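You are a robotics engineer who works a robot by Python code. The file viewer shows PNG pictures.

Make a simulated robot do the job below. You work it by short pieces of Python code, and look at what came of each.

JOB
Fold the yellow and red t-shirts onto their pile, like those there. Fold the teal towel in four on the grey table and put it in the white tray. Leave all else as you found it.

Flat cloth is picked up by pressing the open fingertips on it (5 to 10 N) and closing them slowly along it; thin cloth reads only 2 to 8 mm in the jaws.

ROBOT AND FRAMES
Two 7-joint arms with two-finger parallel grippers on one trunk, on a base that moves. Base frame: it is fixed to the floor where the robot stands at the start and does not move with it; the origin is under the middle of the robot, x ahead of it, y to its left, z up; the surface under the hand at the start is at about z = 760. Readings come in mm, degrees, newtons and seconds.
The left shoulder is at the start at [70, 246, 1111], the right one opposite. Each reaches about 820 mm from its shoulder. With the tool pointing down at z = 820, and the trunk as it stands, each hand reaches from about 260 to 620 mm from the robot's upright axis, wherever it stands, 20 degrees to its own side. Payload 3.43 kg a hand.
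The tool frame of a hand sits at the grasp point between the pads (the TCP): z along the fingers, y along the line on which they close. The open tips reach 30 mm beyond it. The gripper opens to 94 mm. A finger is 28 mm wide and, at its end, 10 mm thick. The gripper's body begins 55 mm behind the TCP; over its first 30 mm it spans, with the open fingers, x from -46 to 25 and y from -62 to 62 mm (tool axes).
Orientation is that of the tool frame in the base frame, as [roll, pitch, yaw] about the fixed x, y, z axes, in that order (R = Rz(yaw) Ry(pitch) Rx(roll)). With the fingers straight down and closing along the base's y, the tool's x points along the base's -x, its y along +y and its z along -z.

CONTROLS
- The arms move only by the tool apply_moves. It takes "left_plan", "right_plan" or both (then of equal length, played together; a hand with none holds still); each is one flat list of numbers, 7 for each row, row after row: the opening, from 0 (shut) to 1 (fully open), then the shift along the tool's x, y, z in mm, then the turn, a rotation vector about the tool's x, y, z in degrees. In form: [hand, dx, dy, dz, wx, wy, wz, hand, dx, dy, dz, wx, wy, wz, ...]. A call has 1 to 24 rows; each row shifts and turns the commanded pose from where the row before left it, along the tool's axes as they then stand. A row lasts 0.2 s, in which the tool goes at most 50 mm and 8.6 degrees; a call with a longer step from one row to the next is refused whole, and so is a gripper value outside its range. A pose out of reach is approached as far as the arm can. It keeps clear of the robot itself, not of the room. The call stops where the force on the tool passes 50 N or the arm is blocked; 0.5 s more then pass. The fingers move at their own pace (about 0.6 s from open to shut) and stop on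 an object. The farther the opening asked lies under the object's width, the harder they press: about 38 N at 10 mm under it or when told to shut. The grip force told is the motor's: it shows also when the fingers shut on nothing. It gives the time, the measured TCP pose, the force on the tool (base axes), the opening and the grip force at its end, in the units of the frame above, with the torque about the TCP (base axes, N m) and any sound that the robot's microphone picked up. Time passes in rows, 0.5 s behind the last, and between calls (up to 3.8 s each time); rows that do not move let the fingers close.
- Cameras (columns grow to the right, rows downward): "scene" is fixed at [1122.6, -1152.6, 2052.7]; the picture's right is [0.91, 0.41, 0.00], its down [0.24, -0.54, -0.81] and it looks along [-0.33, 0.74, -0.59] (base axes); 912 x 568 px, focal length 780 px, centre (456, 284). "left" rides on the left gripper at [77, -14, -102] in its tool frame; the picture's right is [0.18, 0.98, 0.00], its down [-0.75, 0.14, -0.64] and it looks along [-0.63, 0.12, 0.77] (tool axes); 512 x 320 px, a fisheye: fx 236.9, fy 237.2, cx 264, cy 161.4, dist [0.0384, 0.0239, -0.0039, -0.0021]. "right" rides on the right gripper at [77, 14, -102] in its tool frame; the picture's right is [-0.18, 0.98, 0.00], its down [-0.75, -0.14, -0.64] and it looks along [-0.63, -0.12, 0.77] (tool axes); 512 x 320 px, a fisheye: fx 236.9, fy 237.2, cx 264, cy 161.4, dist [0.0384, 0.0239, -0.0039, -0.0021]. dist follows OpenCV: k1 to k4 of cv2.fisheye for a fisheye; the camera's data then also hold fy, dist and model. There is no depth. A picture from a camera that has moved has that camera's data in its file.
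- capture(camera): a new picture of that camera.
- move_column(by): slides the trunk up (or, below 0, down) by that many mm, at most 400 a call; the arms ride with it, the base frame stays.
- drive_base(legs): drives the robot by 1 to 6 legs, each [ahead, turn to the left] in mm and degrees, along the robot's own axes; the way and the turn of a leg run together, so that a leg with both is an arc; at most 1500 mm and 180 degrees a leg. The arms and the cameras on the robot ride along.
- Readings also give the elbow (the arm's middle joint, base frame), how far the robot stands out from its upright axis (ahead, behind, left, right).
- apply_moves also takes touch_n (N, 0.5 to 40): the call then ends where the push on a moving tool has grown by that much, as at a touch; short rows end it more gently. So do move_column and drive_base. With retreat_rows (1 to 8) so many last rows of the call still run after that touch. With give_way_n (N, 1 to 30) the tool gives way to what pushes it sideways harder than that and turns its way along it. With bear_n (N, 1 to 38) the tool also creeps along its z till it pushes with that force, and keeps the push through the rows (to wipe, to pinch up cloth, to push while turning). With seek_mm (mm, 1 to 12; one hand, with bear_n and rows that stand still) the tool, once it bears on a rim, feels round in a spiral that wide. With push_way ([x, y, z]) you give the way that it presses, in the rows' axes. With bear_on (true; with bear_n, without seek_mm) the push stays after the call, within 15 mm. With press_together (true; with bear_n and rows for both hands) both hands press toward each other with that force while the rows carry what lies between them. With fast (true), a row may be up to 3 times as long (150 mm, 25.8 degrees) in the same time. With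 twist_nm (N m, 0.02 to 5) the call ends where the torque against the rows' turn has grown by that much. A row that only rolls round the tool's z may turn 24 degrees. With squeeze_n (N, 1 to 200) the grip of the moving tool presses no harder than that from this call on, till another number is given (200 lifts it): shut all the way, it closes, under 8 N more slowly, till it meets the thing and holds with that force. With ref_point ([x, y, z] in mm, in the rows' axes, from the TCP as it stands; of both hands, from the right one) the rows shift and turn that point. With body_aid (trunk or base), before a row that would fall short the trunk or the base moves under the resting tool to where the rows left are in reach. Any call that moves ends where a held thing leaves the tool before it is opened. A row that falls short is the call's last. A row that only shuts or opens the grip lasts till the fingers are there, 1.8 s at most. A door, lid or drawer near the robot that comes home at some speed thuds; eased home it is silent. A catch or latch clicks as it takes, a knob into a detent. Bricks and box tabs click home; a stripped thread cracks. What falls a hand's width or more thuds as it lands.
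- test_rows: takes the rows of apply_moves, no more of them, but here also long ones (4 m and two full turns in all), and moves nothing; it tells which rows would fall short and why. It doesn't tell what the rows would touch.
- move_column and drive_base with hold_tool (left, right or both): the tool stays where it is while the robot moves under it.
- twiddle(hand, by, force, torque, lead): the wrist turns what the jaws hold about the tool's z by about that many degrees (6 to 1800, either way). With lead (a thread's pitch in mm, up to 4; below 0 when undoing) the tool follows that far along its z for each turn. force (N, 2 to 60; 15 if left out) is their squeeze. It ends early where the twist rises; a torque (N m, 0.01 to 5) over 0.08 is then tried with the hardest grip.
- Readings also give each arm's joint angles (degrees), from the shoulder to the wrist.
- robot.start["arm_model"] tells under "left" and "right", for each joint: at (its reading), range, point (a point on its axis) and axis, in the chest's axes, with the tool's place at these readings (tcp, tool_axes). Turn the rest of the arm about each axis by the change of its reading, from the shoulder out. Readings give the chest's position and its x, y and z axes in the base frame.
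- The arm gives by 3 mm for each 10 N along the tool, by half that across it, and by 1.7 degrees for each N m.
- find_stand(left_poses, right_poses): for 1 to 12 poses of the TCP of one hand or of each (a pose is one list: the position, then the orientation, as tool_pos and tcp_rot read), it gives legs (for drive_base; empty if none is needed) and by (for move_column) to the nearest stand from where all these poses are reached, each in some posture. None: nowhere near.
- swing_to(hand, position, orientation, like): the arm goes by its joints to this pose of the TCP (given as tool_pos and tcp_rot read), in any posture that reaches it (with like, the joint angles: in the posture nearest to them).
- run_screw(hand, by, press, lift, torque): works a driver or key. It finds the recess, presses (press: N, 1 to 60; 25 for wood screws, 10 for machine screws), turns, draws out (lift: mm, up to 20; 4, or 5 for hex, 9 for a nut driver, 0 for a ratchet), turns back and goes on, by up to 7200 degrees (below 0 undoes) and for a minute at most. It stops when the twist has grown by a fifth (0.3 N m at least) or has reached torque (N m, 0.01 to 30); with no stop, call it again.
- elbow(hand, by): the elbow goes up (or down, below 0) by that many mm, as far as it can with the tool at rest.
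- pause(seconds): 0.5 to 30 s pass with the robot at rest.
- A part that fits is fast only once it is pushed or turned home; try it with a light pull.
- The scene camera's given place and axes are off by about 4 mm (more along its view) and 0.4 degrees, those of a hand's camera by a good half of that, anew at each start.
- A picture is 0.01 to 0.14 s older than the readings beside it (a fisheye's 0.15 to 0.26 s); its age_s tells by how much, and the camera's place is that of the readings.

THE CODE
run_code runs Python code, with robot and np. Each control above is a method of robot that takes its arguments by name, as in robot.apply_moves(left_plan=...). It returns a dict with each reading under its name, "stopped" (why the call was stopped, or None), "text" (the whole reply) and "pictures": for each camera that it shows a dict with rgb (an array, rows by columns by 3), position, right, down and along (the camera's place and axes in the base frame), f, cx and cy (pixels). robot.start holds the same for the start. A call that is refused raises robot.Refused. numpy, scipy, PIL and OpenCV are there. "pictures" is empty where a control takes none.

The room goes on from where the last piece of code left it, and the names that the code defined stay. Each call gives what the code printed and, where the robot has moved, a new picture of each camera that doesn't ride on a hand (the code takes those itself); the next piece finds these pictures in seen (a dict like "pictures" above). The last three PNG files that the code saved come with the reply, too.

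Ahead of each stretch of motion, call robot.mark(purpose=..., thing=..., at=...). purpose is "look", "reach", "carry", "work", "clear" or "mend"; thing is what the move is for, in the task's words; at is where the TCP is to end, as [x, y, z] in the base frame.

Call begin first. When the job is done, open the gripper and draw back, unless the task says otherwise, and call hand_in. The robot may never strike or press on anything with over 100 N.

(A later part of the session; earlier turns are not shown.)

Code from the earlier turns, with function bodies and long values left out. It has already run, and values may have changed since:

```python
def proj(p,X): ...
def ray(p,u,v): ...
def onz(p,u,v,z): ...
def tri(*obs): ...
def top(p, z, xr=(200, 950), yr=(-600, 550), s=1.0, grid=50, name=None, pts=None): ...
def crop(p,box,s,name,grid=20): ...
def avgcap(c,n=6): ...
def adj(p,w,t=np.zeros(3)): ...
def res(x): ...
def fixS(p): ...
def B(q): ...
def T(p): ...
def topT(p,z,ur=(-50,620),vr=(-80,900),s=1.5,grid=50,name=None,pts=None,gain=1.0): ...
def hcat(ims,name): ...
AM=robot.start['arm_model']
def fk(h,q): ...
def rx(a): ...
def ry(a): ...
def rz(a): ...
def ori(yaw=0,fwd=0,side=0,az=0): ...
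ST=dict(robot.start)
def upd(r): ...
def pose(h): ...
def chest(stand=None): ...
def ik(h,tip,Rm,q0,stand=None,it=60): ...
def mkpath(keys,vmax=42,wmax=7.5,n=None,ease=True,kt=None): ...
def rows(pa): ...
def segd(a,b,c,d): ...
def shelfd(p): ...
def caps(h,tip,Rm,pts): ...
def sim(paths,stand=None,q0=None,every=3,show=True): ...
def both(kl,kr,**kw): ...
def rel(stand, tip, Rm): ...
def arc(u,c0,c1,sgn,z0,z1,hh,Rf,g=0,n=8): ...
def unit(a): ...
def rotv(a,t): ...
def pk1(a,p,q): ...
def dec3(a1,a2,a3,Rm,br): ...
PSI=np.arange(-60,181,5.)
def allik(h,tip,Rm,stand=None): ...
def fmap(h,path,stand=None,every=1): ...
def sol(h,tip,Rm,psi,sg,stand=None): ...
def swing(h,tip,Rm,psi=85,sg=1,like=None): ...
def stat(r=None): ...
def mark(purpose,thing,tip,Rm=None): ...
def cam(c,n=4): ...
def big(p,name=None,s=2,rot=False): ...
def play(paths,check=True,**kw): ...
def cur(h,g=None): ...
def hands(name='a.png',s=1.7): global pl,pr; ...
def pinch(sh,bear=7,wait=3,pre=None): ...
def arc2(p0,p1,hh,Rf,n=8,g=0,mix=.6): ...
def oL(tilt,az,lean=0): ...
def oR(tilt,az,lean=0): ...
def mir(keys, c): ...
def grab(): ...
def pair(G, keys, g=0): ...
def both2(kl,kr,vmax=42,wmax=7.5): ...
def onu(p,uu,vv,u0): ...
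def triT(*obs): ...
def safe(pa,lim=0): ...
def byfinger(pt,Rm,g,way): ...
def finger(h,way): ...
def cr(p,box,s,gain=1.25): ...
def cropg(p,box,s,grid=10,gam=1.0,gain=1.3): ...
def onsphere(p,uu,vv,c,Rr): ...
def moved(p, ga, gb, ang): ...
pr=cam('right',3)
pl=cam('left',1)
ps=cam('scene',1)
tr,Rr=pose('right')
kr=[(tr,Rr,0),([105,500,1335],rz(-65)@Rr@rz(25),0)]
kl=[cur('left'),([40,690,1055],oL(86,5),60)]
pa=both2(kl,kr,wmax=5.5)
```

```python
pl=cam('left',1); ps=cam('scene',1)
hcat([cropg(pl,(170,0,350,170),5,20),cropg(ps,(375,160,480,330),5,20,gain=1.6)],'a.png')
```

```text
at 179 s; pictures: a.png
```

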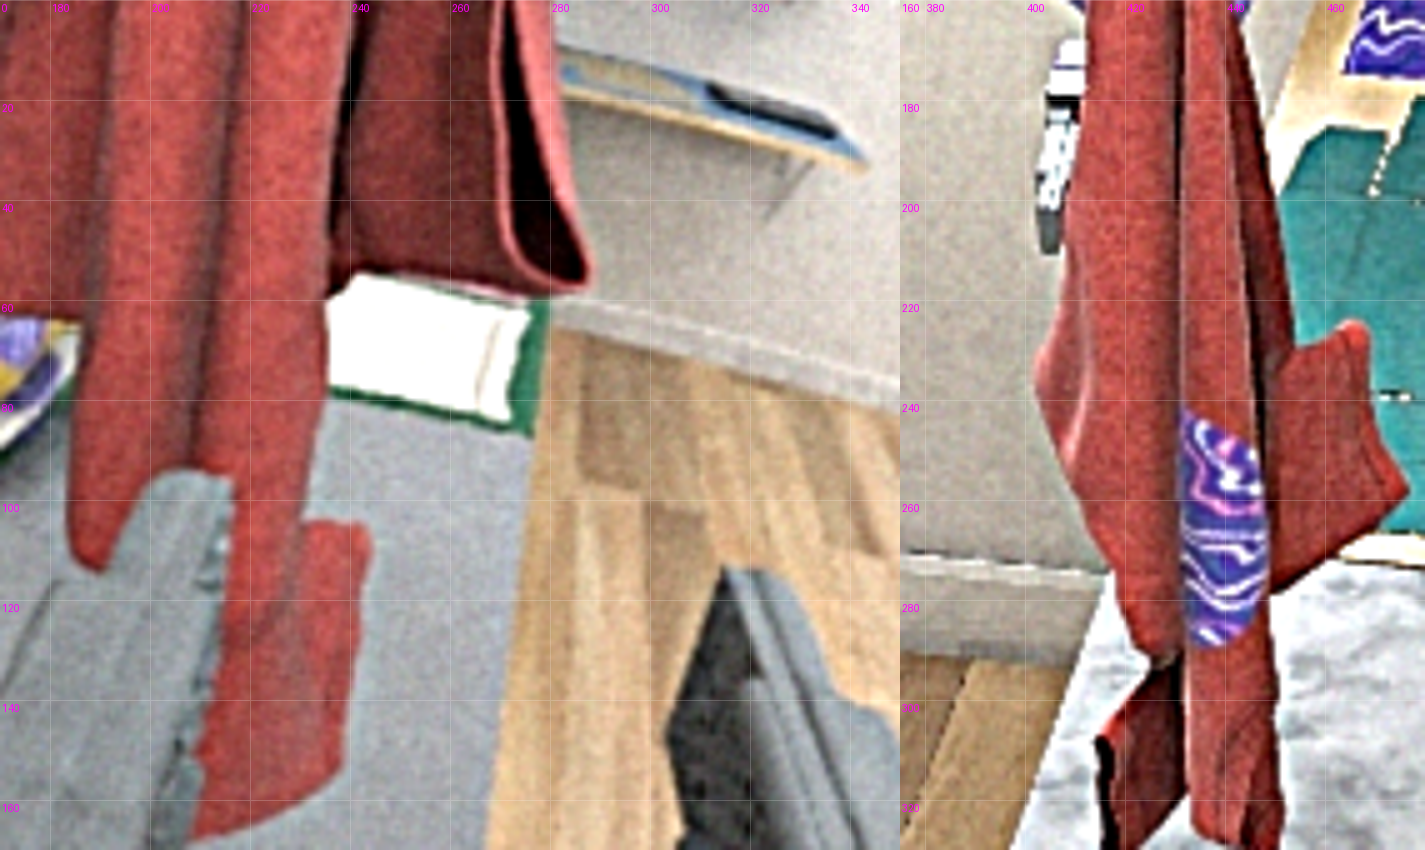

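```python
pl=cam('left',1); ps=cam('scene',1)
hcat([cropg(pl,(220,0,320,90),7,10),cropg(ps,(390,200,440,263),10,10,gain=1.6)],'a.png')
print(triT((pl,282,59),(ps,401.5,236)),onsphere(pl,282,59,pose('right')[0],300))
```

```text
(array([  29.1,  555.6, 1054.1]), array([3.1, 3.1])) [array([  36.,  645., 1083.]), array([  31.,  540., 1048.])]
at 179 s; pictures: a.png
```

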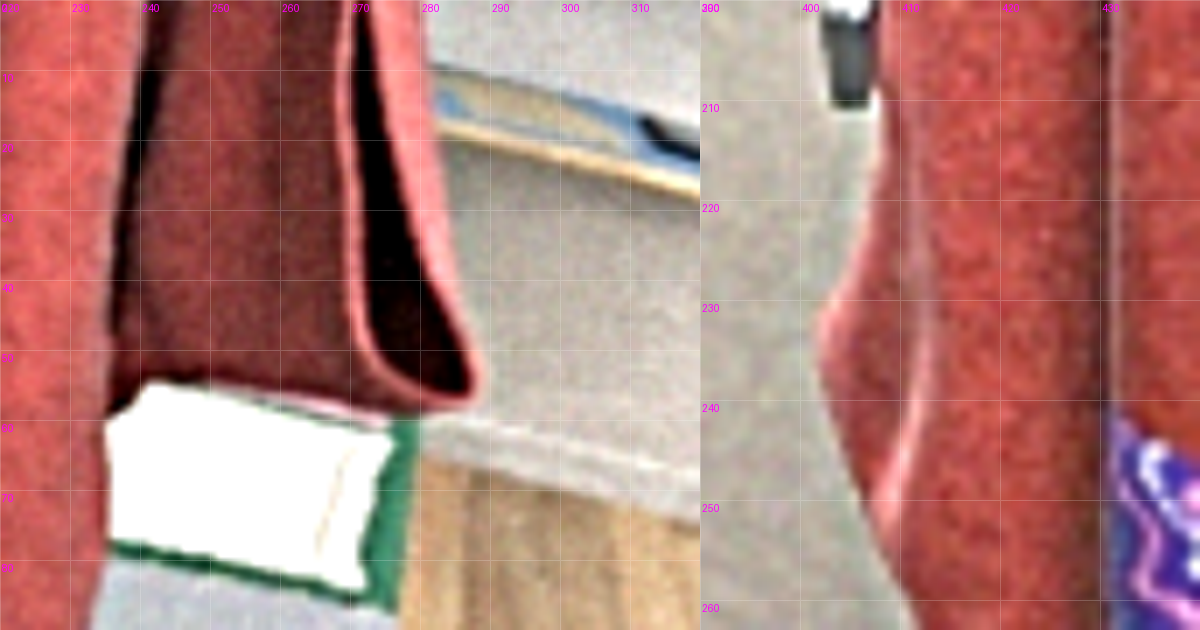

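```python
Rg=oL(86,18); d=Rg[:,2]; Bc=np.array([32,556,1060.])
pa={'left':mkpath([cur('left'),(Bc-45*d,Rg,50),(Bc+25*d,Rg,46)],vmax=26,wmax=6)}
e_=pa['left'][-1]
pa['left']+=mkpath([e_,e_[:2]+(16,),e_[:2]+(0,),e_[:2]+(0,)],n=4,kt=[0,2,3,4],ease=False)[1:]
sim(pa,every=6)
mark('reach','red t-shirt',*e_[:2]); r=play(pa)
if r:
    pl=cam('left',2); hcat([cropg(pl,(170,0,350,170),4,20)],'a.png')
```

```text
0 l e0 q[  67   93  106  129  161   56 -110] el[-262 1084 1112] sh249 | arms 330
 6 l e110 q[169 146  -9 143  63  61 -42] el[-297  952  867] sh287 | arms 254
12 l e142 q[169 146 -17 143  56  61 -38] el[-298  949  865] sh274 | arms 234
{'err': 142, 'shelf': 249, 'arms': 234, 'table': 50}
NOT RUN 0 left hand would fall short: row 4, 5, 6, 7, 8 (row 4: joint 4, 5 at its end (1 is at the shoulder); short by 18.0 mm and 3.0 degrees; another posture of the arm reaches the last pose; with body_aid the robot looks for a place from which the rows are in reach)
at 179 s; pictures: scene
```

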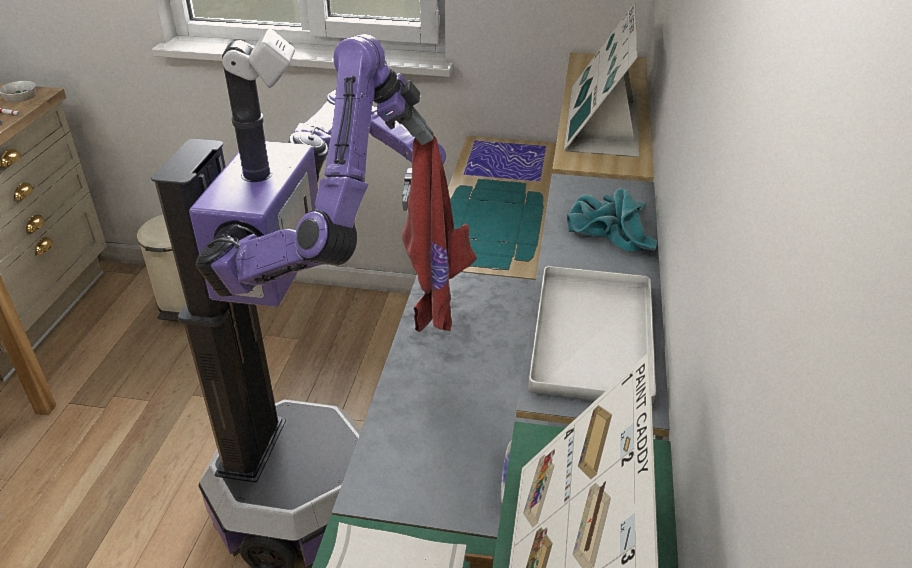

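```python
Rg=oL(80,2); d=Rg[:,2]; Bc=np.array([34,556,1062.])
pa={'left':mkpath([cur('left'),(Bc-45*d+[-2,0,-3],Rg,52),(Bc+25*d+[3,0,2],Rg,48)],vmax=26,wmax=6)}
e_=pa['left'][-1]
pa['left']+=mkpath([e_,e_[:2]+(16,),e_[:2]+(0,),e_[:2]+(0,)],n=4,kt=[0,2,3,4],ease=False)[1:]
sim(pa,every=6)
mark('reach','red t-shirt',*e_[:2]); r=play(pa)
if r:
    pl=cam('left',2); hcat([cropg(pl,(170,0,350,170),4,20)],'a.png')
```

```text
0 l e0 q[  67   93  106  129  161   56 -110] el[-262 1084 1112] sh249 | arms 330
 6 l e0 q[ 74  71 105 133 140  34 -73] el[-158 1057 1085] sh250 | arms 226
12 l e0 q[ 76  64 101 132 136  29 -67] el[-130 1042 1081] sh246 | arms 210
{'err': 0, 'shelf': 246, 'arms': 210, 'table': 239}
l tip [  38.2  530.7 1060. ] z [ 0.04 -0.98 -0.17] x [ 0.01 -0.17  0.99] F [ 1.3  3.1 -0.5] w 6.0 g 37.7 q [ 76  64 102 132 135  29 -66] el [-130. 1042. 1078.]
r tip [ 105.6  499.7 1335.4] z [ 0.52  0.25 -0.82] x [-0.84  0.01 -0.54] F [-0.9 -0.7 -1.1] w 2.7 g 33.5 q [116  17 133  83  15 159 173] el [ -35.  237. 1252.]
chest [-349.  548. 1108.] 0.0 t 187.5
at 189 s; pictures: scene, a.png
```

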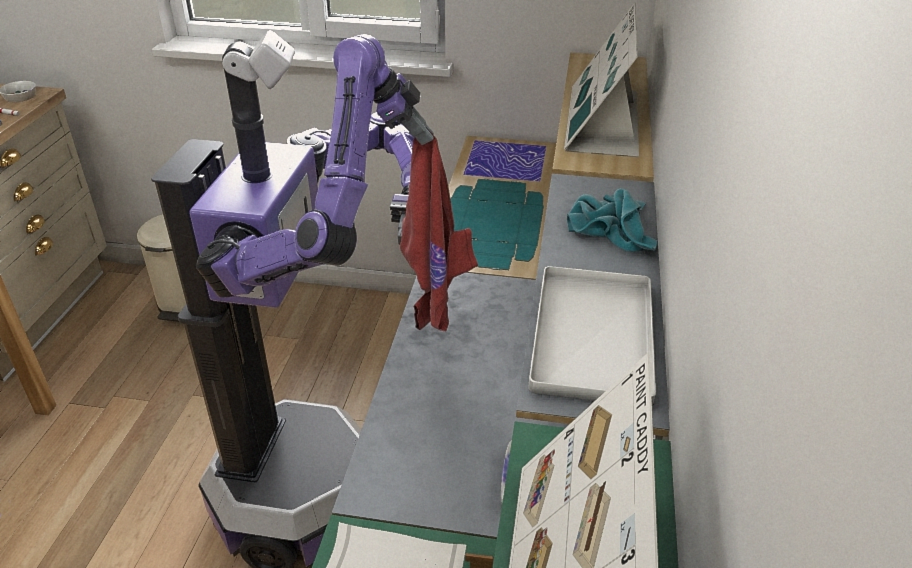

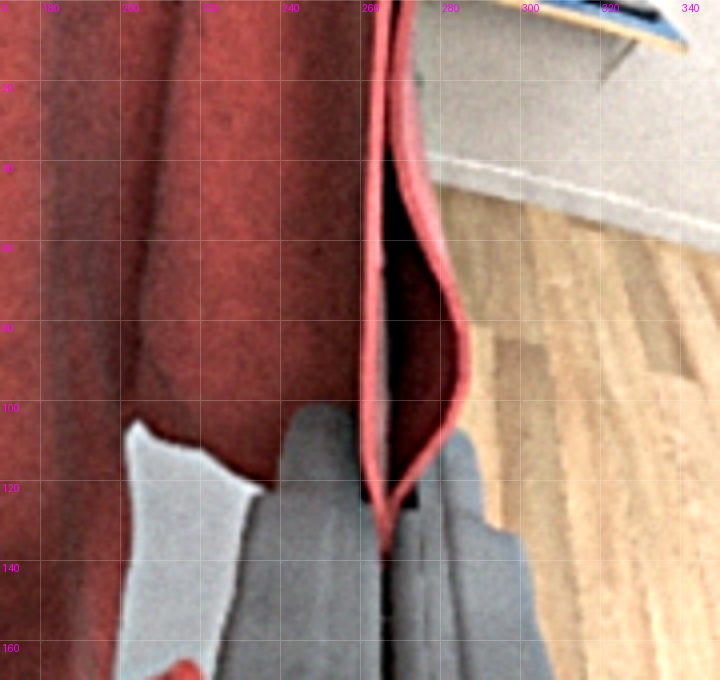

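```python
def j7nat(tip,Rm,psi,stand=None):
    s=allik('right',tip,Rm,stand)
    if s is None or 1 not in s[0]: return None
    k=np.argmin(abs(PSI-psi)); q=s[0][1][0][k]; lo,hi=np.array(AM['right']['range']).T
    return q,np.minimum(q-lo,hi-q)[:6].min(),s[1][k]
for tip,st in(([10,400,1230],None),([0,400,1000],None),([100,400,830],None),([480,400,785],(-260,548,0,1111))):
    print(tip)
    for tilt,az in((35,0),(50,0),(65,0),(50,-25),(65,-25),(80,-25),(50,30),(65,30),(50,60)):
        o=[]
        for psi in(45,70,95,120):
            x=j7nat(tip,oR(tilt,az),psi,st)
            o.append('      --      ' if x is None or x[1]<3 else f'{x[0][4]:4.0f},{x[0][5]:4.0f},{x[0][6]:4.0f}')
        print('  ',tilt,az,' | '.join(o))
```

```text
[10, 400, 1230]
   35 0       --       |       --       |  109, 111, -65 |   82, 131, -62
   50 0       --       |       --       |  126,  94, -66 |  102, 109, -56
   65 0       --       |       --       |  142,  80, -71 |       --      
   50 -25       --       |  142, 110,-110 |  123, 115, -95 |  100, 128, -86
   65 -25       --       |  155, 106,-115 |  137, 106, -97 |  116, 114, -83
   80 -25       --       |       --       |  150,  98,-100 |       --      
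   50 30       --       |       --       |  114,  81, -25 |       --      
   65 30       --       |       --       |       --       |       --      
   50 60       --       |  102,  78,  13 |   76, 103,  13 |       --      
[0, 400, 1000]
   35 0       --       |       --       |   95,  86, -60 |       --      
   50 0       --       |       --       |       --       |       --      
   65 0       --       |       --       |  124,  66, -86 |       --      
   50 -25  160,  76,-132 |  135,  80,-111 |  110,  94, -99 |       --      
   65 -25       --       |  145,  83,-124 |  121,  92,-109 |       --      
   80 -25       --       |  154,  89,-136 |  131,  93,-118 |       --      
   50 30       --       |       --       |       --       |       --      
   65 30       --       |       --       |       --       |       --      
   50 60       --       |       --       |       --       |       --      
[100, 400, 830]
   35 0  152,  35, -96 |  111,  49, -74 |   83,  71, -71 |       --      
   50 0       --       |  134,  47, -99 |  101,  64, -86 |       --      
   65 0       --       |  154,  53,-124 |  119,  63,-106 |       --      
   50 -25  157,  69,-140 |  128,  76,-124 |   99,  90,-116 |   70, 111,-118
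   65 -25       --       |  137,  86,-140 |  110,  96,-130 |   82, 113,-128
   80 -25       --       |  142, 100,-153 |  117, 106,-143 |   90, 119,-139
   50 30 -100,  12,-177 |   92,  13, -24 |   73,  38, -31 |       --      
   65 30 -109,  32, 172 | -153,  12,-146 |       --       |       --      
   50 60  -20,  45, 114 |   -4,  45,  78 |    7,  51,  44 |       --      
[480, 400, 785]
   35 0       --       |       --       |       --       |       --      
   50 0       --       |       --       |       --       |       --      
   65 0       --       |       --       |       --       |       --      
   50 -25       --       |       --       |       --       |       --      
   65 -25       --       |       --       |       --       |       --      
   80 -25       --       |       --       |       --       |       --      
   50 30       --       |  146,  53, -96 |  115,  57, -90 |   87,  64, -88
   65 30       --       |       --       |  139,  58,-112 |  110,  62,-108
   50 60  153,   2, -33 |   81,  16,  11 |   63,  30,  -1 |   47,  43, -15
at 189 s; pictures: none, as the robot has not moved
```

```python
def holdj7(path,target,h='right',stand=None,q=None):
    # re-roll each pose about the tool's z so that joint 7 stays near target
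    q=np.array(ST[h+'_joint angles']) if q is None else q; out=[path[0]]; roll=0; j0=q[6]; n=len(path)-1
    for i,(tip,Rm,g) in enumerate(path[1:]):
        want=j0+(target-j0)*min(1,(i+1)/4); qq=q.copy(); qq[6]-=90
        q2,e,_=ik(h,tip,Rm@rz(roll-90),qq,stand); q2[6]+=90
        dr=np.clip(want-q2[6],-5,5); roll+=dr; q2[6]+=dr; q=q2; out.append((tip,Rm@rz(roll),g))
    return out,roll,q
tl,Rl=pose('left'); tr,Rr=pose('right'); v0=tl-tr; L0=np.linalg.norm(v0); M0=(tl+tr)/2
kl=[];kr=[]
for s in np.linspace(0,1,6):
    dv=unit(unit(v0)*(1-s)+np.array([0,1,0])*s)*(L0+(292-L0)*s-14*np.sin(np.pi*s)); M=M0+(np.array([25,550,1235])-M0)*s
    kl.append((M+dv/2,oL(80-35*s,2-2*s),0)); kr.append((M-dv/2,oR(35+22*s,65-70*s)@rz(201),0))
kl[0]=(tl,Rl,0); kr[0]=(tr,Rr,0)
pa=both(kl,kr,kt=range(6),vmax=28,wmax=5)
pa['right'],roll,q=holdj7(pa['right'],158); print('roll',201+roll)
sim(pa,every=4)
mark('work','red t-shirt',*kl[-1][:2]); r=play(pa)
```

```text
roll 219.5948459073053
 0 l e0 q[ 76  64 102 132 135  29 -66] el[-130 1042 1078] sh246 | r e0 q[116  17 134  83  12 162 171] el[ -33  239 1250] sh334 | arms 209
 4 l e0 q[ 86  72 103 133 130  44 -61] el[-163 1061 1107] sh252 | r e0 q[108  24 143  92  26 151 162] el[ -28  198 1214] sh338 | arms 225
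 8 l e0 q[ 97  77 107 127 125  69 -60] el[-189 1070 1129] sh266 | r e0 q[ 98  43 146 103  65 125 158] el[ -61  116 1164] sh338 | arms 260
12 l e0 q[109  71 111 115 115  94 -60] el[-167 1058 1158] sh298 | r e0 q[ 86  58 146 109  95 108 158] el[-109   65 1122] sh319 | arms 272
15 l e0 q[115  65 110 107 109 107 -62] el[-151 1045 1180] sh320 | r e0 q[ 81  60 146 109 104 107 158] el[-118   59 1107] sh301 | arms 281
{'err': 0, 'shelf': 246, 'arms': 209, 'table': 263}
l tip [  24.1  695.  1234.5] z [ 0.   -0.7  -0.71] x [ 0.   -0.71  0.7 ] F [ 0.2 -5.6 -2.8] w 6.0 g 37.6 q [113  65 113 108 107 107 -62] el [-148. 1045. 1179.]
r tip [  24.3  405.8 1235.3] z [-0.07  0.84 -0.54] x [-0.6  -0.47 -0.65] F [-0.5  5.3  1.9] w 2.7 g 33.4 q [ 86  64 139 110 110 102 157] el [-133.   50. 1123.]
chest [-349.  548. 1111.] 0.0 t 193.1
at 193 s; pictures: scene
```

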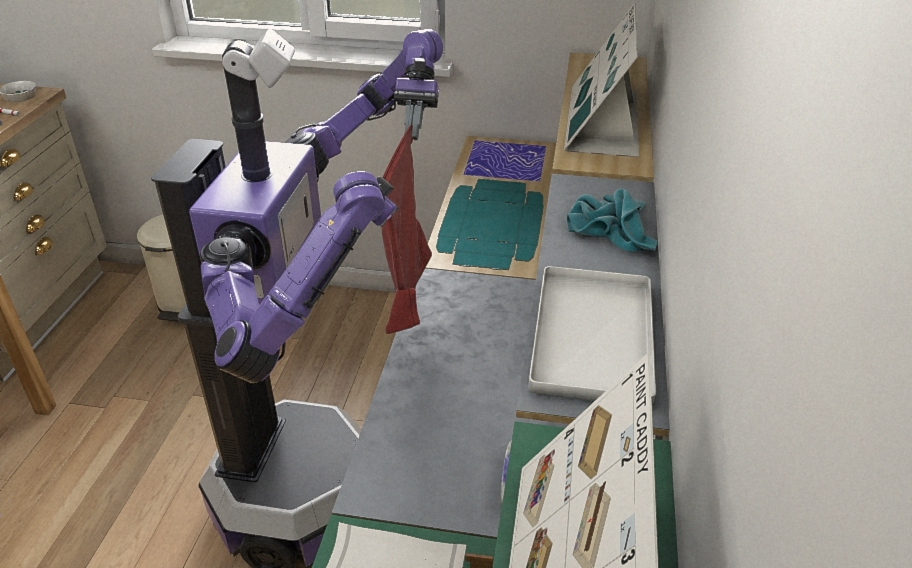

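```python
pl=cam('left',1); pr=cam('right',1); ps=cam('scene',2)
hcat([cr(pl,(140,0,400,200),2.8),cr(pr,(130,0,390,200),2.8),cropg(ps,(370,110,450,345),3,20,gain=1.6)],'a.png')
```

```text
at 196 s; pictures: a.png
```

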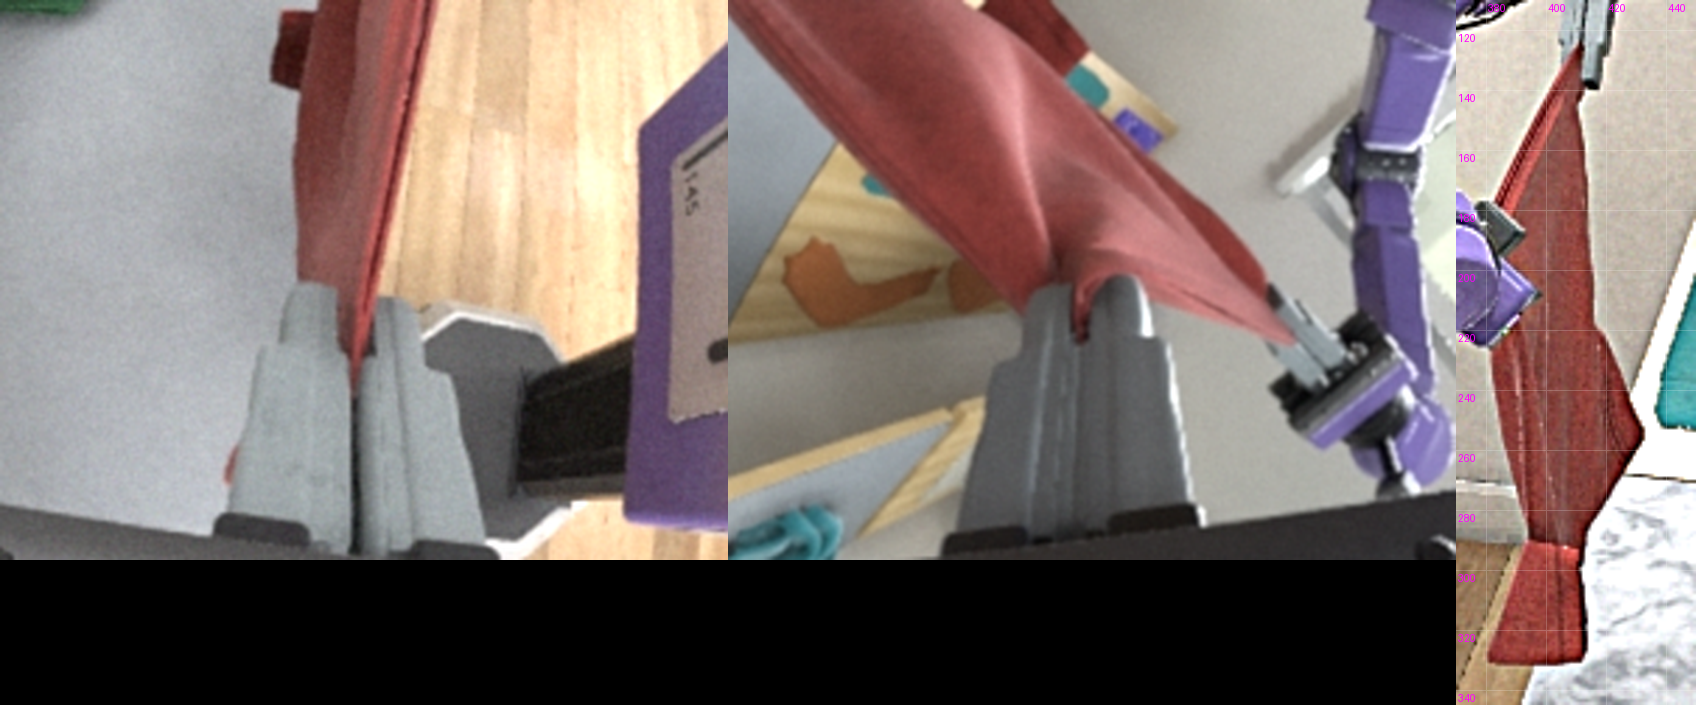

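```python
CV=550; hw=141.5; roll0=219.6
ks=[(24,1235,45,0,57,-5),(-12,1195,45,0,57,-8),(-12,1095,45,0,57,-12),(70,1010,46,5,57,-10),(150,925,48,10,57,-5)]
kl=[cur('left',0)]+[(np.array([u,CV+hw,z]),oL(t,a),0) for u,z,t,a,t2,a2 in ks[1:]]
kr=[cur('right',0)]+[(np.array([u,CV-hw,z]),oR(t2,a2)@rz(roll0),0) for u,z,t,a,t2,a2 in ks[1:]]
pa=both2(kl,kr,vmax=28,wmax=4)
pa['right'],roll,q=holdj7(pa['right'],158); roll1=roll0+roll; print('roll',roll1)
sim(pa,every=4)
mark('work','red t-shirt',[453,CV+hw,785]); r=play(pa)
if r:
    pl=cam('left',1); pr=cam('right',1); ps=cam('scene',2)
    hcat([big(pl,None,1.5),cropg(ps,(350,230,520,410),3,20,gain=1.3)],'a.png')
```

```text
roll 251.47839428475942
 0 l e0 q[113  65 113 108 107 107 -62] el[-148 1045 1179] sh321 | r e0 q[ 86  64 139 110 110 102 157] el[-132   50 1123] sh301 | arms 278
 4 l e0 q[106  77 113 125 113  96 -59] el[-194 1070 1148] sh318 | r e0 q[ 74  75 140 123 119  94 158] el[-185   26 1108] sh301 | arms 271
 8 l e0 q[ 96  85 106 134 110  81 -62] el[-225 1079 1124] sh280 | r e0 q[ 61  80 134 127 118  85 158] el[-208   19 1095] sh247 | arms 271
12 l e0 q[ 87  76  98 122 104  70 -65] el[-181 1068 1110] sh199 | r e0 q[ 58  68 126 111 107  85 158] el[-157   43 1056] sh157 | arms 272
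16 l e0 q[ 81  69  94 110 105  61 -68] el[-147 1053 1092] sh155 | r e0 q[ 56  59 121  98 103  82 158] el[-129   65 1030] sh113 | arms 272
{'err': 0, 'shelf': 113, 'arms': 271, 'table': 161}
l tip [150.8 688.7 926. ] z [ 0.12 -0.74 -0.67] x [ 0.11 -0.66  0.75] F [-0.  -2.9 -1.5] w 6.0 g 37.8 q [ 82  68  94 110 106  61 -69] el [-145. 1051. 1092.]
r tip [150.  404.8 925.4] z [-0.07  0.84 -0.54] x [-0.93 -0.25 -0.27] F [-0.8  2.7  1. ] w 2.7 g 33.6 q [ 71  63 103  98 114  75 155] el [-128.   56. 1066.]
chest [-349.  547. 1110.] 0.0 t 200.2
at 201 s; pictures: scene, a.png
```

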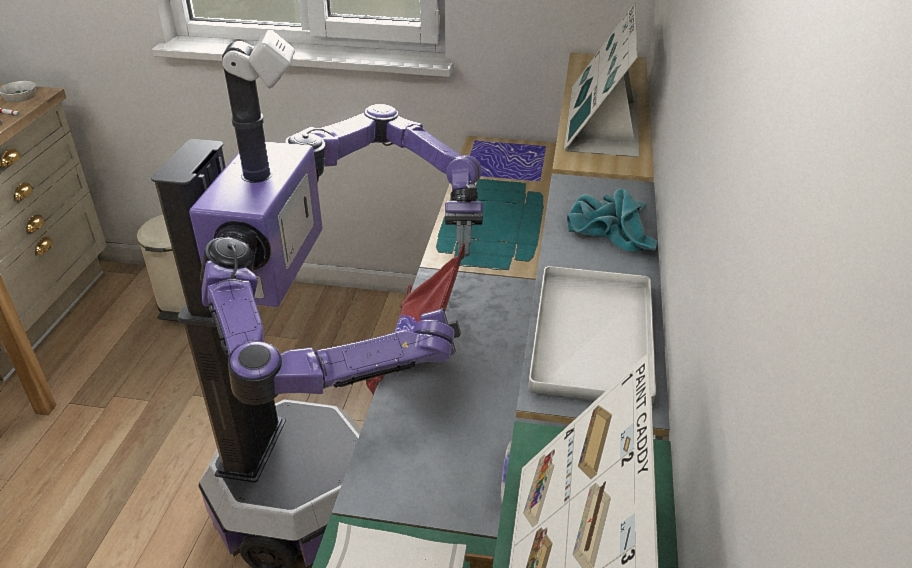

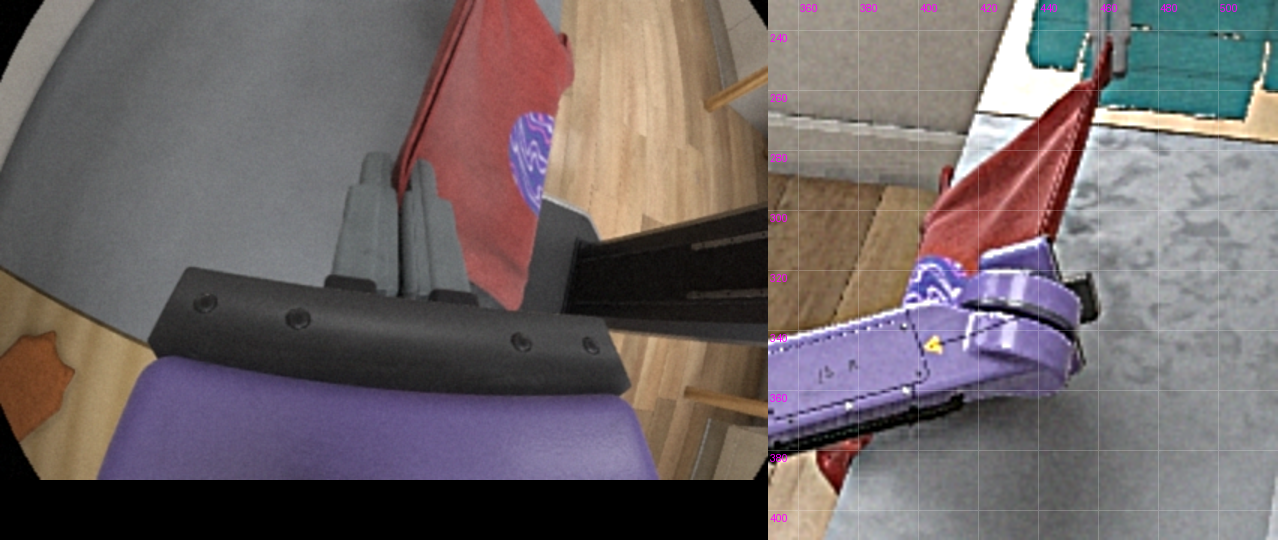

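```python
import inspect
print(pose('left'),pose('right'),chest())
hands()
ps=cam('scene',3)
from PIL import Image
Image.fromarray(ps['rgb']).save('s.png')
```

```text
(array([150.83749972, 688.65449549, 926.04336292]), array([[ 0.11208425, -0.98634864,  0.12063777],
       [-0.65571987, -0.16463359, -0.73683596],
       [ 0.74663818,  0.00348312, -0.66522124]])) (array([150.00497461, 404.84394483, 925.42494371]), array([[-0.92988882, -0.36177681, -0.06651556],
       [-0.24916296,  0.48646729,  0.8374171 ],
       [-0.27060045,  0.79527801, -0.54250188]])) (array([-348.79658275,  547.41362228, 1109.9       ]), array([[ 1.00000970e+00, -1.01743902e-04,  1.93803146e-04],
       [ 1.01743902e-04,  1.00000970e+00, -4.93998025e-05],
       [-2.00000000e-04,  1.00000000e-04,  1.00000000e+00]]))
at 201 s; pictures: a.png, s.png
```

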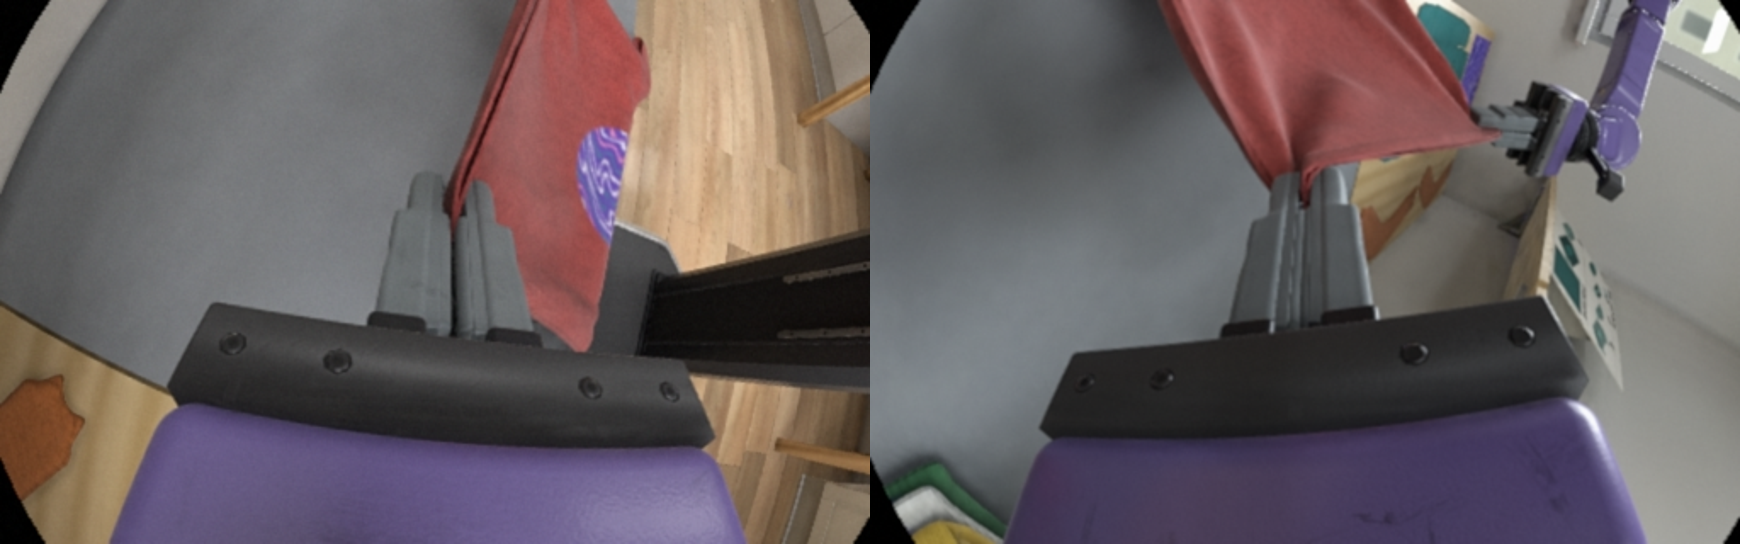

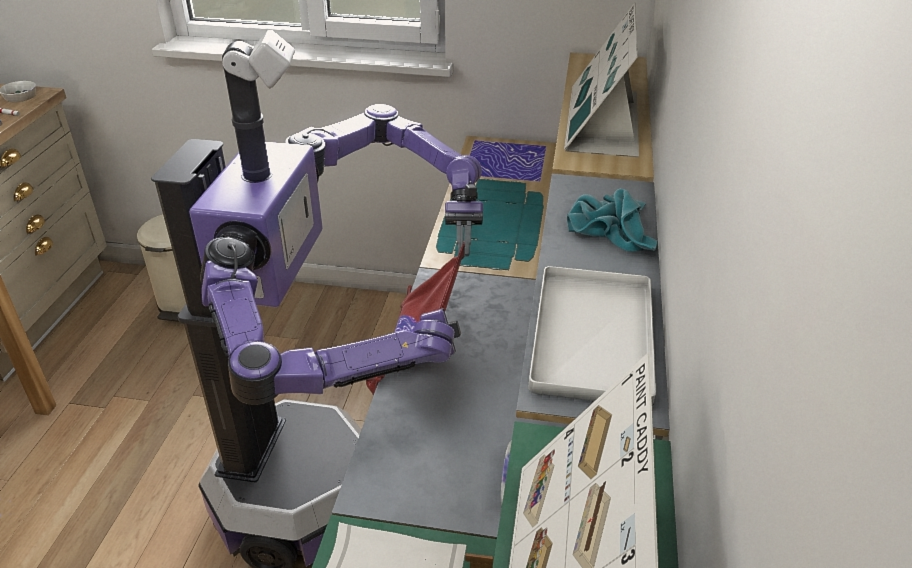

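```python
vc=546.7; hw=141
def KK(u,z,tilt,az,roll,g=0,hw=hw):
    return (np.array([u,vc+hw,z]),oL(tilt,az),g),(np.array([u,vc-hw,z]),oR(tilt,az)@rz(roll),g)
up=[KK(235,1085,58,15,212),KK(330,1278,68,24,180)]
dn=[KK(130,1050,56,12,170),KK(-10,895,48,4,150),KK(-105,795,42,-4,125)]
kl=[cur('left',0)]+[k[0] for k in up+dn]; kr=[cur('right',0)]+[k[1] for k in up+dn]
pa=both2(kl,kr)
print(type(pa), {h:len(pa[h]) for h in pa})
sim(pa,every=2)
print(safe(pa))
```

```text
<class 'dict'> {'left': 32, 'right': 32}
 0 l e0 q[ 82  68  94 110 106  61 -69] el[-144 1051 1092] sh152 | r e0 q[ 71  63 103  98 114  75 155] el[-128   57 1066] sh114 | arms 273
 2 l e0 q[ 84  66  96 106 108  63 -69] el[-137 1047 1098] sh135 | r e0 q[ 75  62 105  98 113  75 154] el[-123   58 1075] sh106 | arms 272
 4 l e0 q[ 88  62  99  99 111  67 -68] el[-119 1037 1110] sh95 | r e0 q[ 81  60 108  95 109  74 150] el[-111   64 1091] sh99 | arms 272
 6 l e0 q[ 93  57 102  90 112  71 -67] el[ -98 1022 1124] sh74 | r e0 q[ 86  56 111  90 106  74 145] el[ -95   75 1108] sh76 | arms 272
 8 l e0 q[100  48 104  75 111  77 -67] el[ -70  991 1153] sh93 | r e0 q[ 95  47 112  76 104  80 135] el[ -65  106 1138] sh93 | arms 272
10 l e0 q[107  37 104  56 110  83 -69] el[ -45  947 1189] sh146 | r e0 q[103  37 113  57 101  86 122] el[ -39  150 1177] sh146 | arms 272
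12 l e0 q[109  34 105  51 110  83 -69] el[ -40  933 1199] sh168 | r e0 q[105  33 114  51 101  86 112] el[ -34  165 1187] sh159 | arms 272
14 l e0 q[106  41 104  63 110  82 -67] el[ -53  962 1183] sh143 | r e0 q[101  40 114  62 102  86 111] el[ -46  137 1168] sh143 | arms 272
16 l e0 q[100  54 105  84 112  76 -63] el[ -89 1010 1152] sh122 | r e0 q[ 93  52 115  84 104  80 113] el[ -81   89 1132] sh122 | arms 272
18 l e0 q[ 94  66 104 104 113  69 -61] el[-136 1047 1126] sh133 | r e0 q[ 84  65 116 104 107  73 112] el[-130   51 1106] sh137 | arms 272
20 l e0 q[ 88  75 102 117 113  65 -63] el[-177 1066 1113] sh174 | r e0 q[ 76  74 115 117 109  68 107] el[-175   30 1097] sh174 | arms 271
22 l e0 q[ 84  82  98 128 111  60 -65] el[-211 1077 1107] sh223 | r e0 q[ 70  82 112 127 109  62  97] el[-212   18 1098] sh222 | arms 271
24 l e0 q[ 79  88  93 136 107  56 -68] el[-241 1082 1104] sh272 | r e0 q[ 65  88 108 136 107  56  87] el[-242   13 1102] sh271 | arms 270
26 l e0 q[ 74  92  88 141 101  52 -70] el[-260 1084 1104] sh311 | r e0 q[ 59  92 102 141 102  51  76] el[-260   11 1106] sh311 | arms 270
28 l e15 q[ 68  94  83 143  93  48 -71] el[-270 1084 1103] sh344 | r e11 q[ 54  94  97 143  95  47  64] el[-268   10 1107] sh344 | arms 269
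30 l e28 q[ 63  93  79 143  85  45 -71] el[-271 1084 1100] sh373 | r e26 q[ 49  94  93 143  87  44  55] el[-269   10 1104] sh372 | arms 268
31 l e29 q[ 62  93  78 143  83  44 -71] el[-271 1084 1099] sh379 | r e29 q[ 48  93  92 143  85  43  54] el[-269   10 1103] sh379 | arms 268
{'err': 29, 'shelf': 74, 'arms': 268, 'table': 61}
{'err': 29, 'shelf': 74, 'arms': 268, 'table': 61}
True
at 201 s; pictures: none, as the robot has not moved
```

```python
dn=[KK(130,1050,56,6,170),KK(0,900,48,-10,150),KK(-90,790,42,-24,128)]
kl=[cur('left',0)]+[k[0] for k in up+dn]; kr=[cur('right',0)]+[k[1] for k in up+dn]
pa=both2(kl,kr); print(safe(pa))
kl=[cur('left',0)]+[k[0] for k in up]; kr=[cur('right',0)]+[k[1] for k in up]
pa=both2(kl,kr,vmax=36); print(len(pa['left']),safe(pa))
mark('mend','red t-shirt: lift it clear to lay it print down',up[-1][0][0],up[-1][0][1])
r=play(pa); stat(r)
```

```text
{'err': 0, 'shelf': 74, 'arms': 267, 'table': 57}
True
{'err': 0, 'shelf': 74, 'arms': 272, 'table': 161}
13 True
l tip [ 329.1  688.7 1277.4] z [ 0.38 -0.84 -0.38] x [ 0.15 -0.34  0.93] F [ 0.9 -3.1 -1.7] w 6.0 g 38.0 q [109  35 104  52 112  81 -67] el [ -43.  938. 1199.]
r tip [ 331.6  411.3 1276.7] z [ 0.37  0.85 -0.38] x [-0.16 -0.34 -0.93] F [-1.   4.3 -0.1] w 2.7 g 33.6 q [105  33 112  51 103  85 113] el [ -33.  166. 1189.]
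chest [-349.  547. 1110.] 0.0 t 204.4
l tip [ 329.1  688.7 1277.4] z [ 0.38 -0.84 -0.38] x [ 0.15 -0.34  0.93] F [ 0.9 -3.1 -1.7] w 6.0 g 38.0 q [109  35 104  52 112  81 -67] el [ -43.  938. 1199.]
r tip [ 331.6  411.3 1276.7] z [ 0.37  0.85 -0.38] x [-0.16 -0.34 -0.93] F [-1.   4.3 -0.1] w 2.7 g 33.6 q [105  33 112  51 103  85 113] el [ -33.  166. 1189.]
chest [-349.  547. 1110.] 0.0 t 204.4
at 205 s; pictures: scene
```

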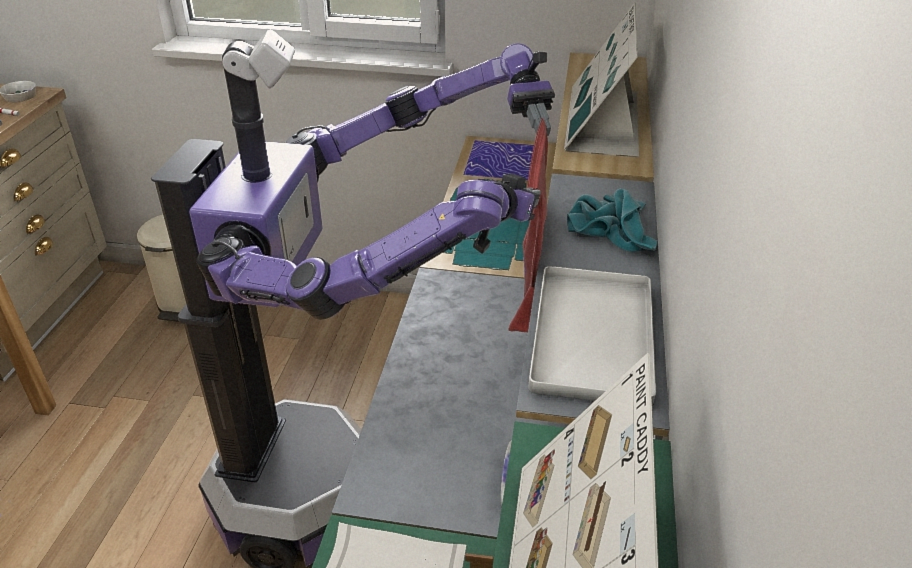

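```python
hands()
ps=cam('scene',3)
im=cr(ps,(440,90,620,380),3)
print(type(im))
try: im.save('s.png')
except Exception: Image.fromarray(im).save('s.png')
```

```text
<class 'PIL.Image.Image'>
at 208 s; pictures: a.png, s.png
```

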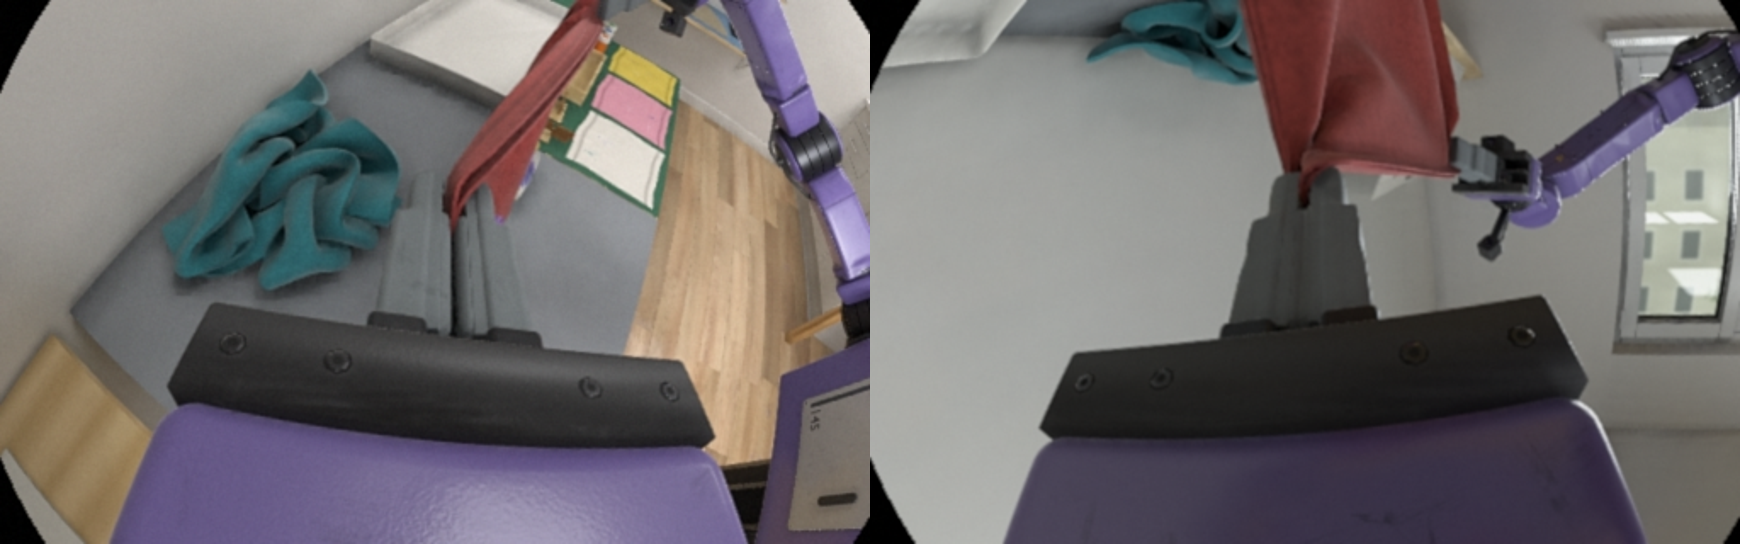

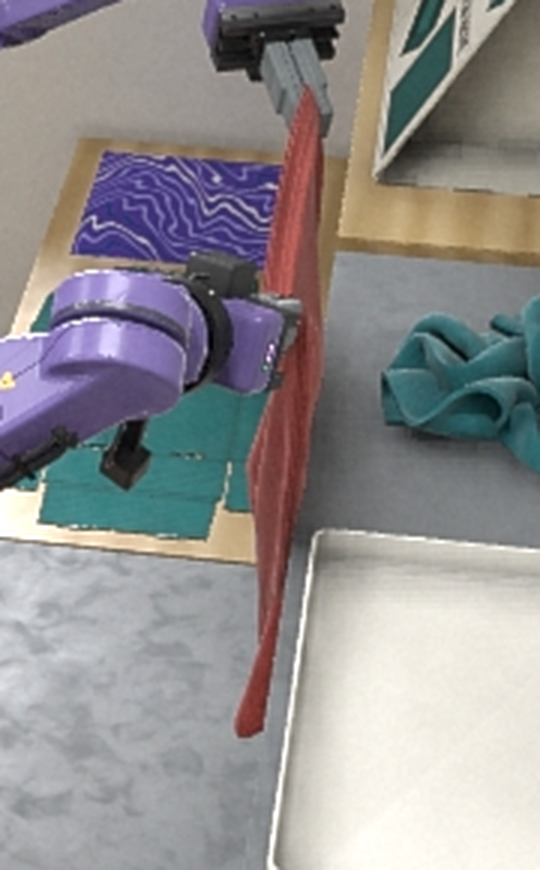

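```python
TW1=pl
dn=[KK(305,1210,66,22,180),KK(135,1042,56,6,170),KK(0,905,48,-10,150),KK(-88,800,42,-24,128)]
kl=[cur('left',0)]+[k[0] for k in dn]; kr=[cur('right',0)]+[k[1] for k in dn]
pa=both2(kl,kr,vmax=36); print(len(pa['left']),safe(pa))
mark('carry','red t-shirt: lay it print down on the grey table',dn[-1][0][0],dn[-1][0][1])
r=play(pa); stat(r)
hands()
```

```text
{'err': 0, 'shelf': 91, 'arms': 267, 'table': 67}
20 True
l tip [-86.5 686.  800.1] z [-0.27 -0.61 -0.74] x [-0.3  -0.68  0.67] F [ 0.3 -4.1 -1.7] w 6.0 g 38.1 q [ 71  82  78 136  92  62 -93] el [-213. 1076. 1080.]
r tip [-87.1 400.9 799.6] z [-0.27  0.61 -0.74] x [ 0.9  -0.1  -0.41] F [-0.4  4.4  1.8] w 2.7 g 33.9 q [ 59  83  91 136  91  65  33] el [-224.   18. 1076.]
chest [-349.  548. 1109.] 0.0 t 212.1
l tip [-86.5 686.  800.1] z [-0.27 -0.61 -0.74] x [-0.3  -0.68  0.67] F [ 0.3 -4.1 -1.7] w 6.0 g 38.1 q [ 71  82  78 136  92  62 -93] el [-213. 1076. 1080.]
r tip [-87.1 400.9 799.6] z [-0.27  0.61 -0.74] x [ 0.9  -0.1  -0.41] F [-0.4  4.4  1.8] w 2.7 g 33.9 q [ 59  83  91 136  91  65  33] el [-224.   18. 1076.]
chest [-349.  548. 1109.] 0.0 t 212.1
at 212 s; pictures: scene, a.png
```

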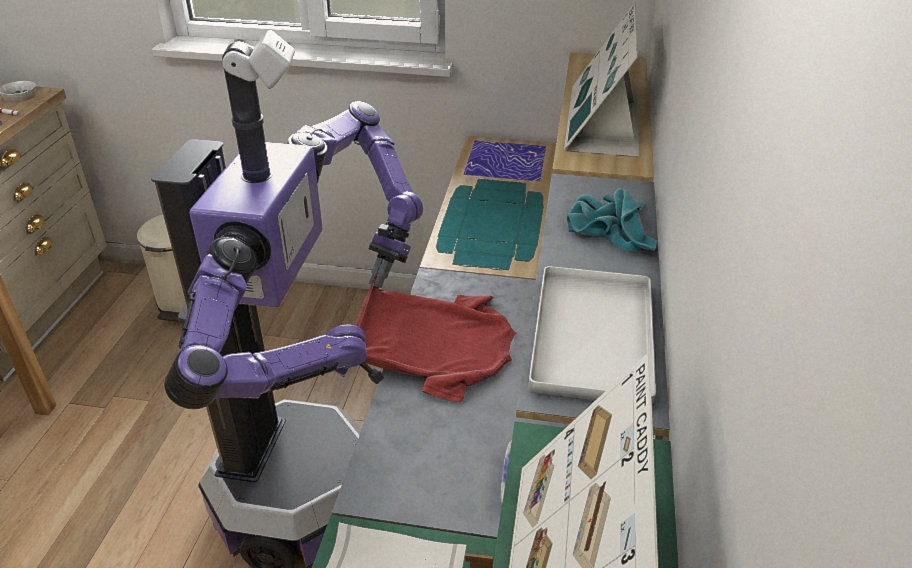

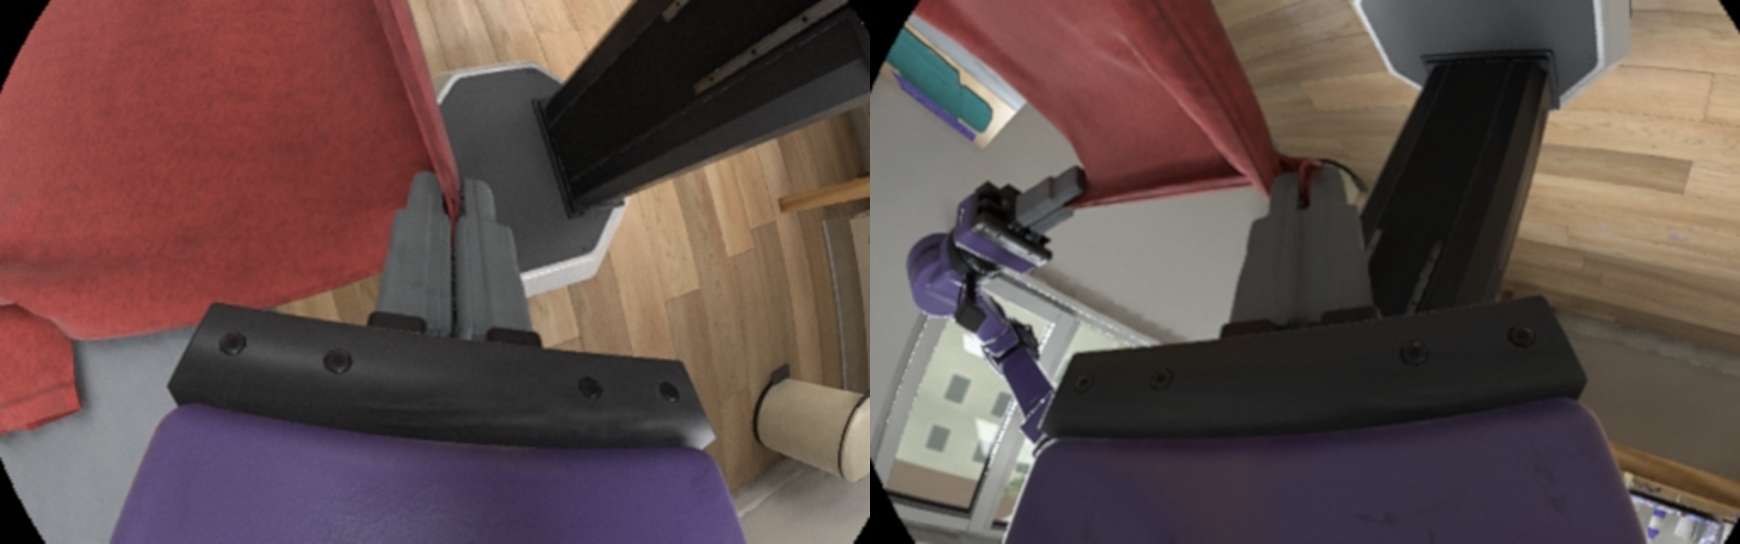

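```python
ps=cam('scene',5)
im=topT(ps,764,(-150,450),(220,860),2.0,gain=1.2)
im.save('s.png')
cr(ps,(350,265,530,415),6).save('b.png')
```

```text
at 212 s; pictures: s.png, b.png
```

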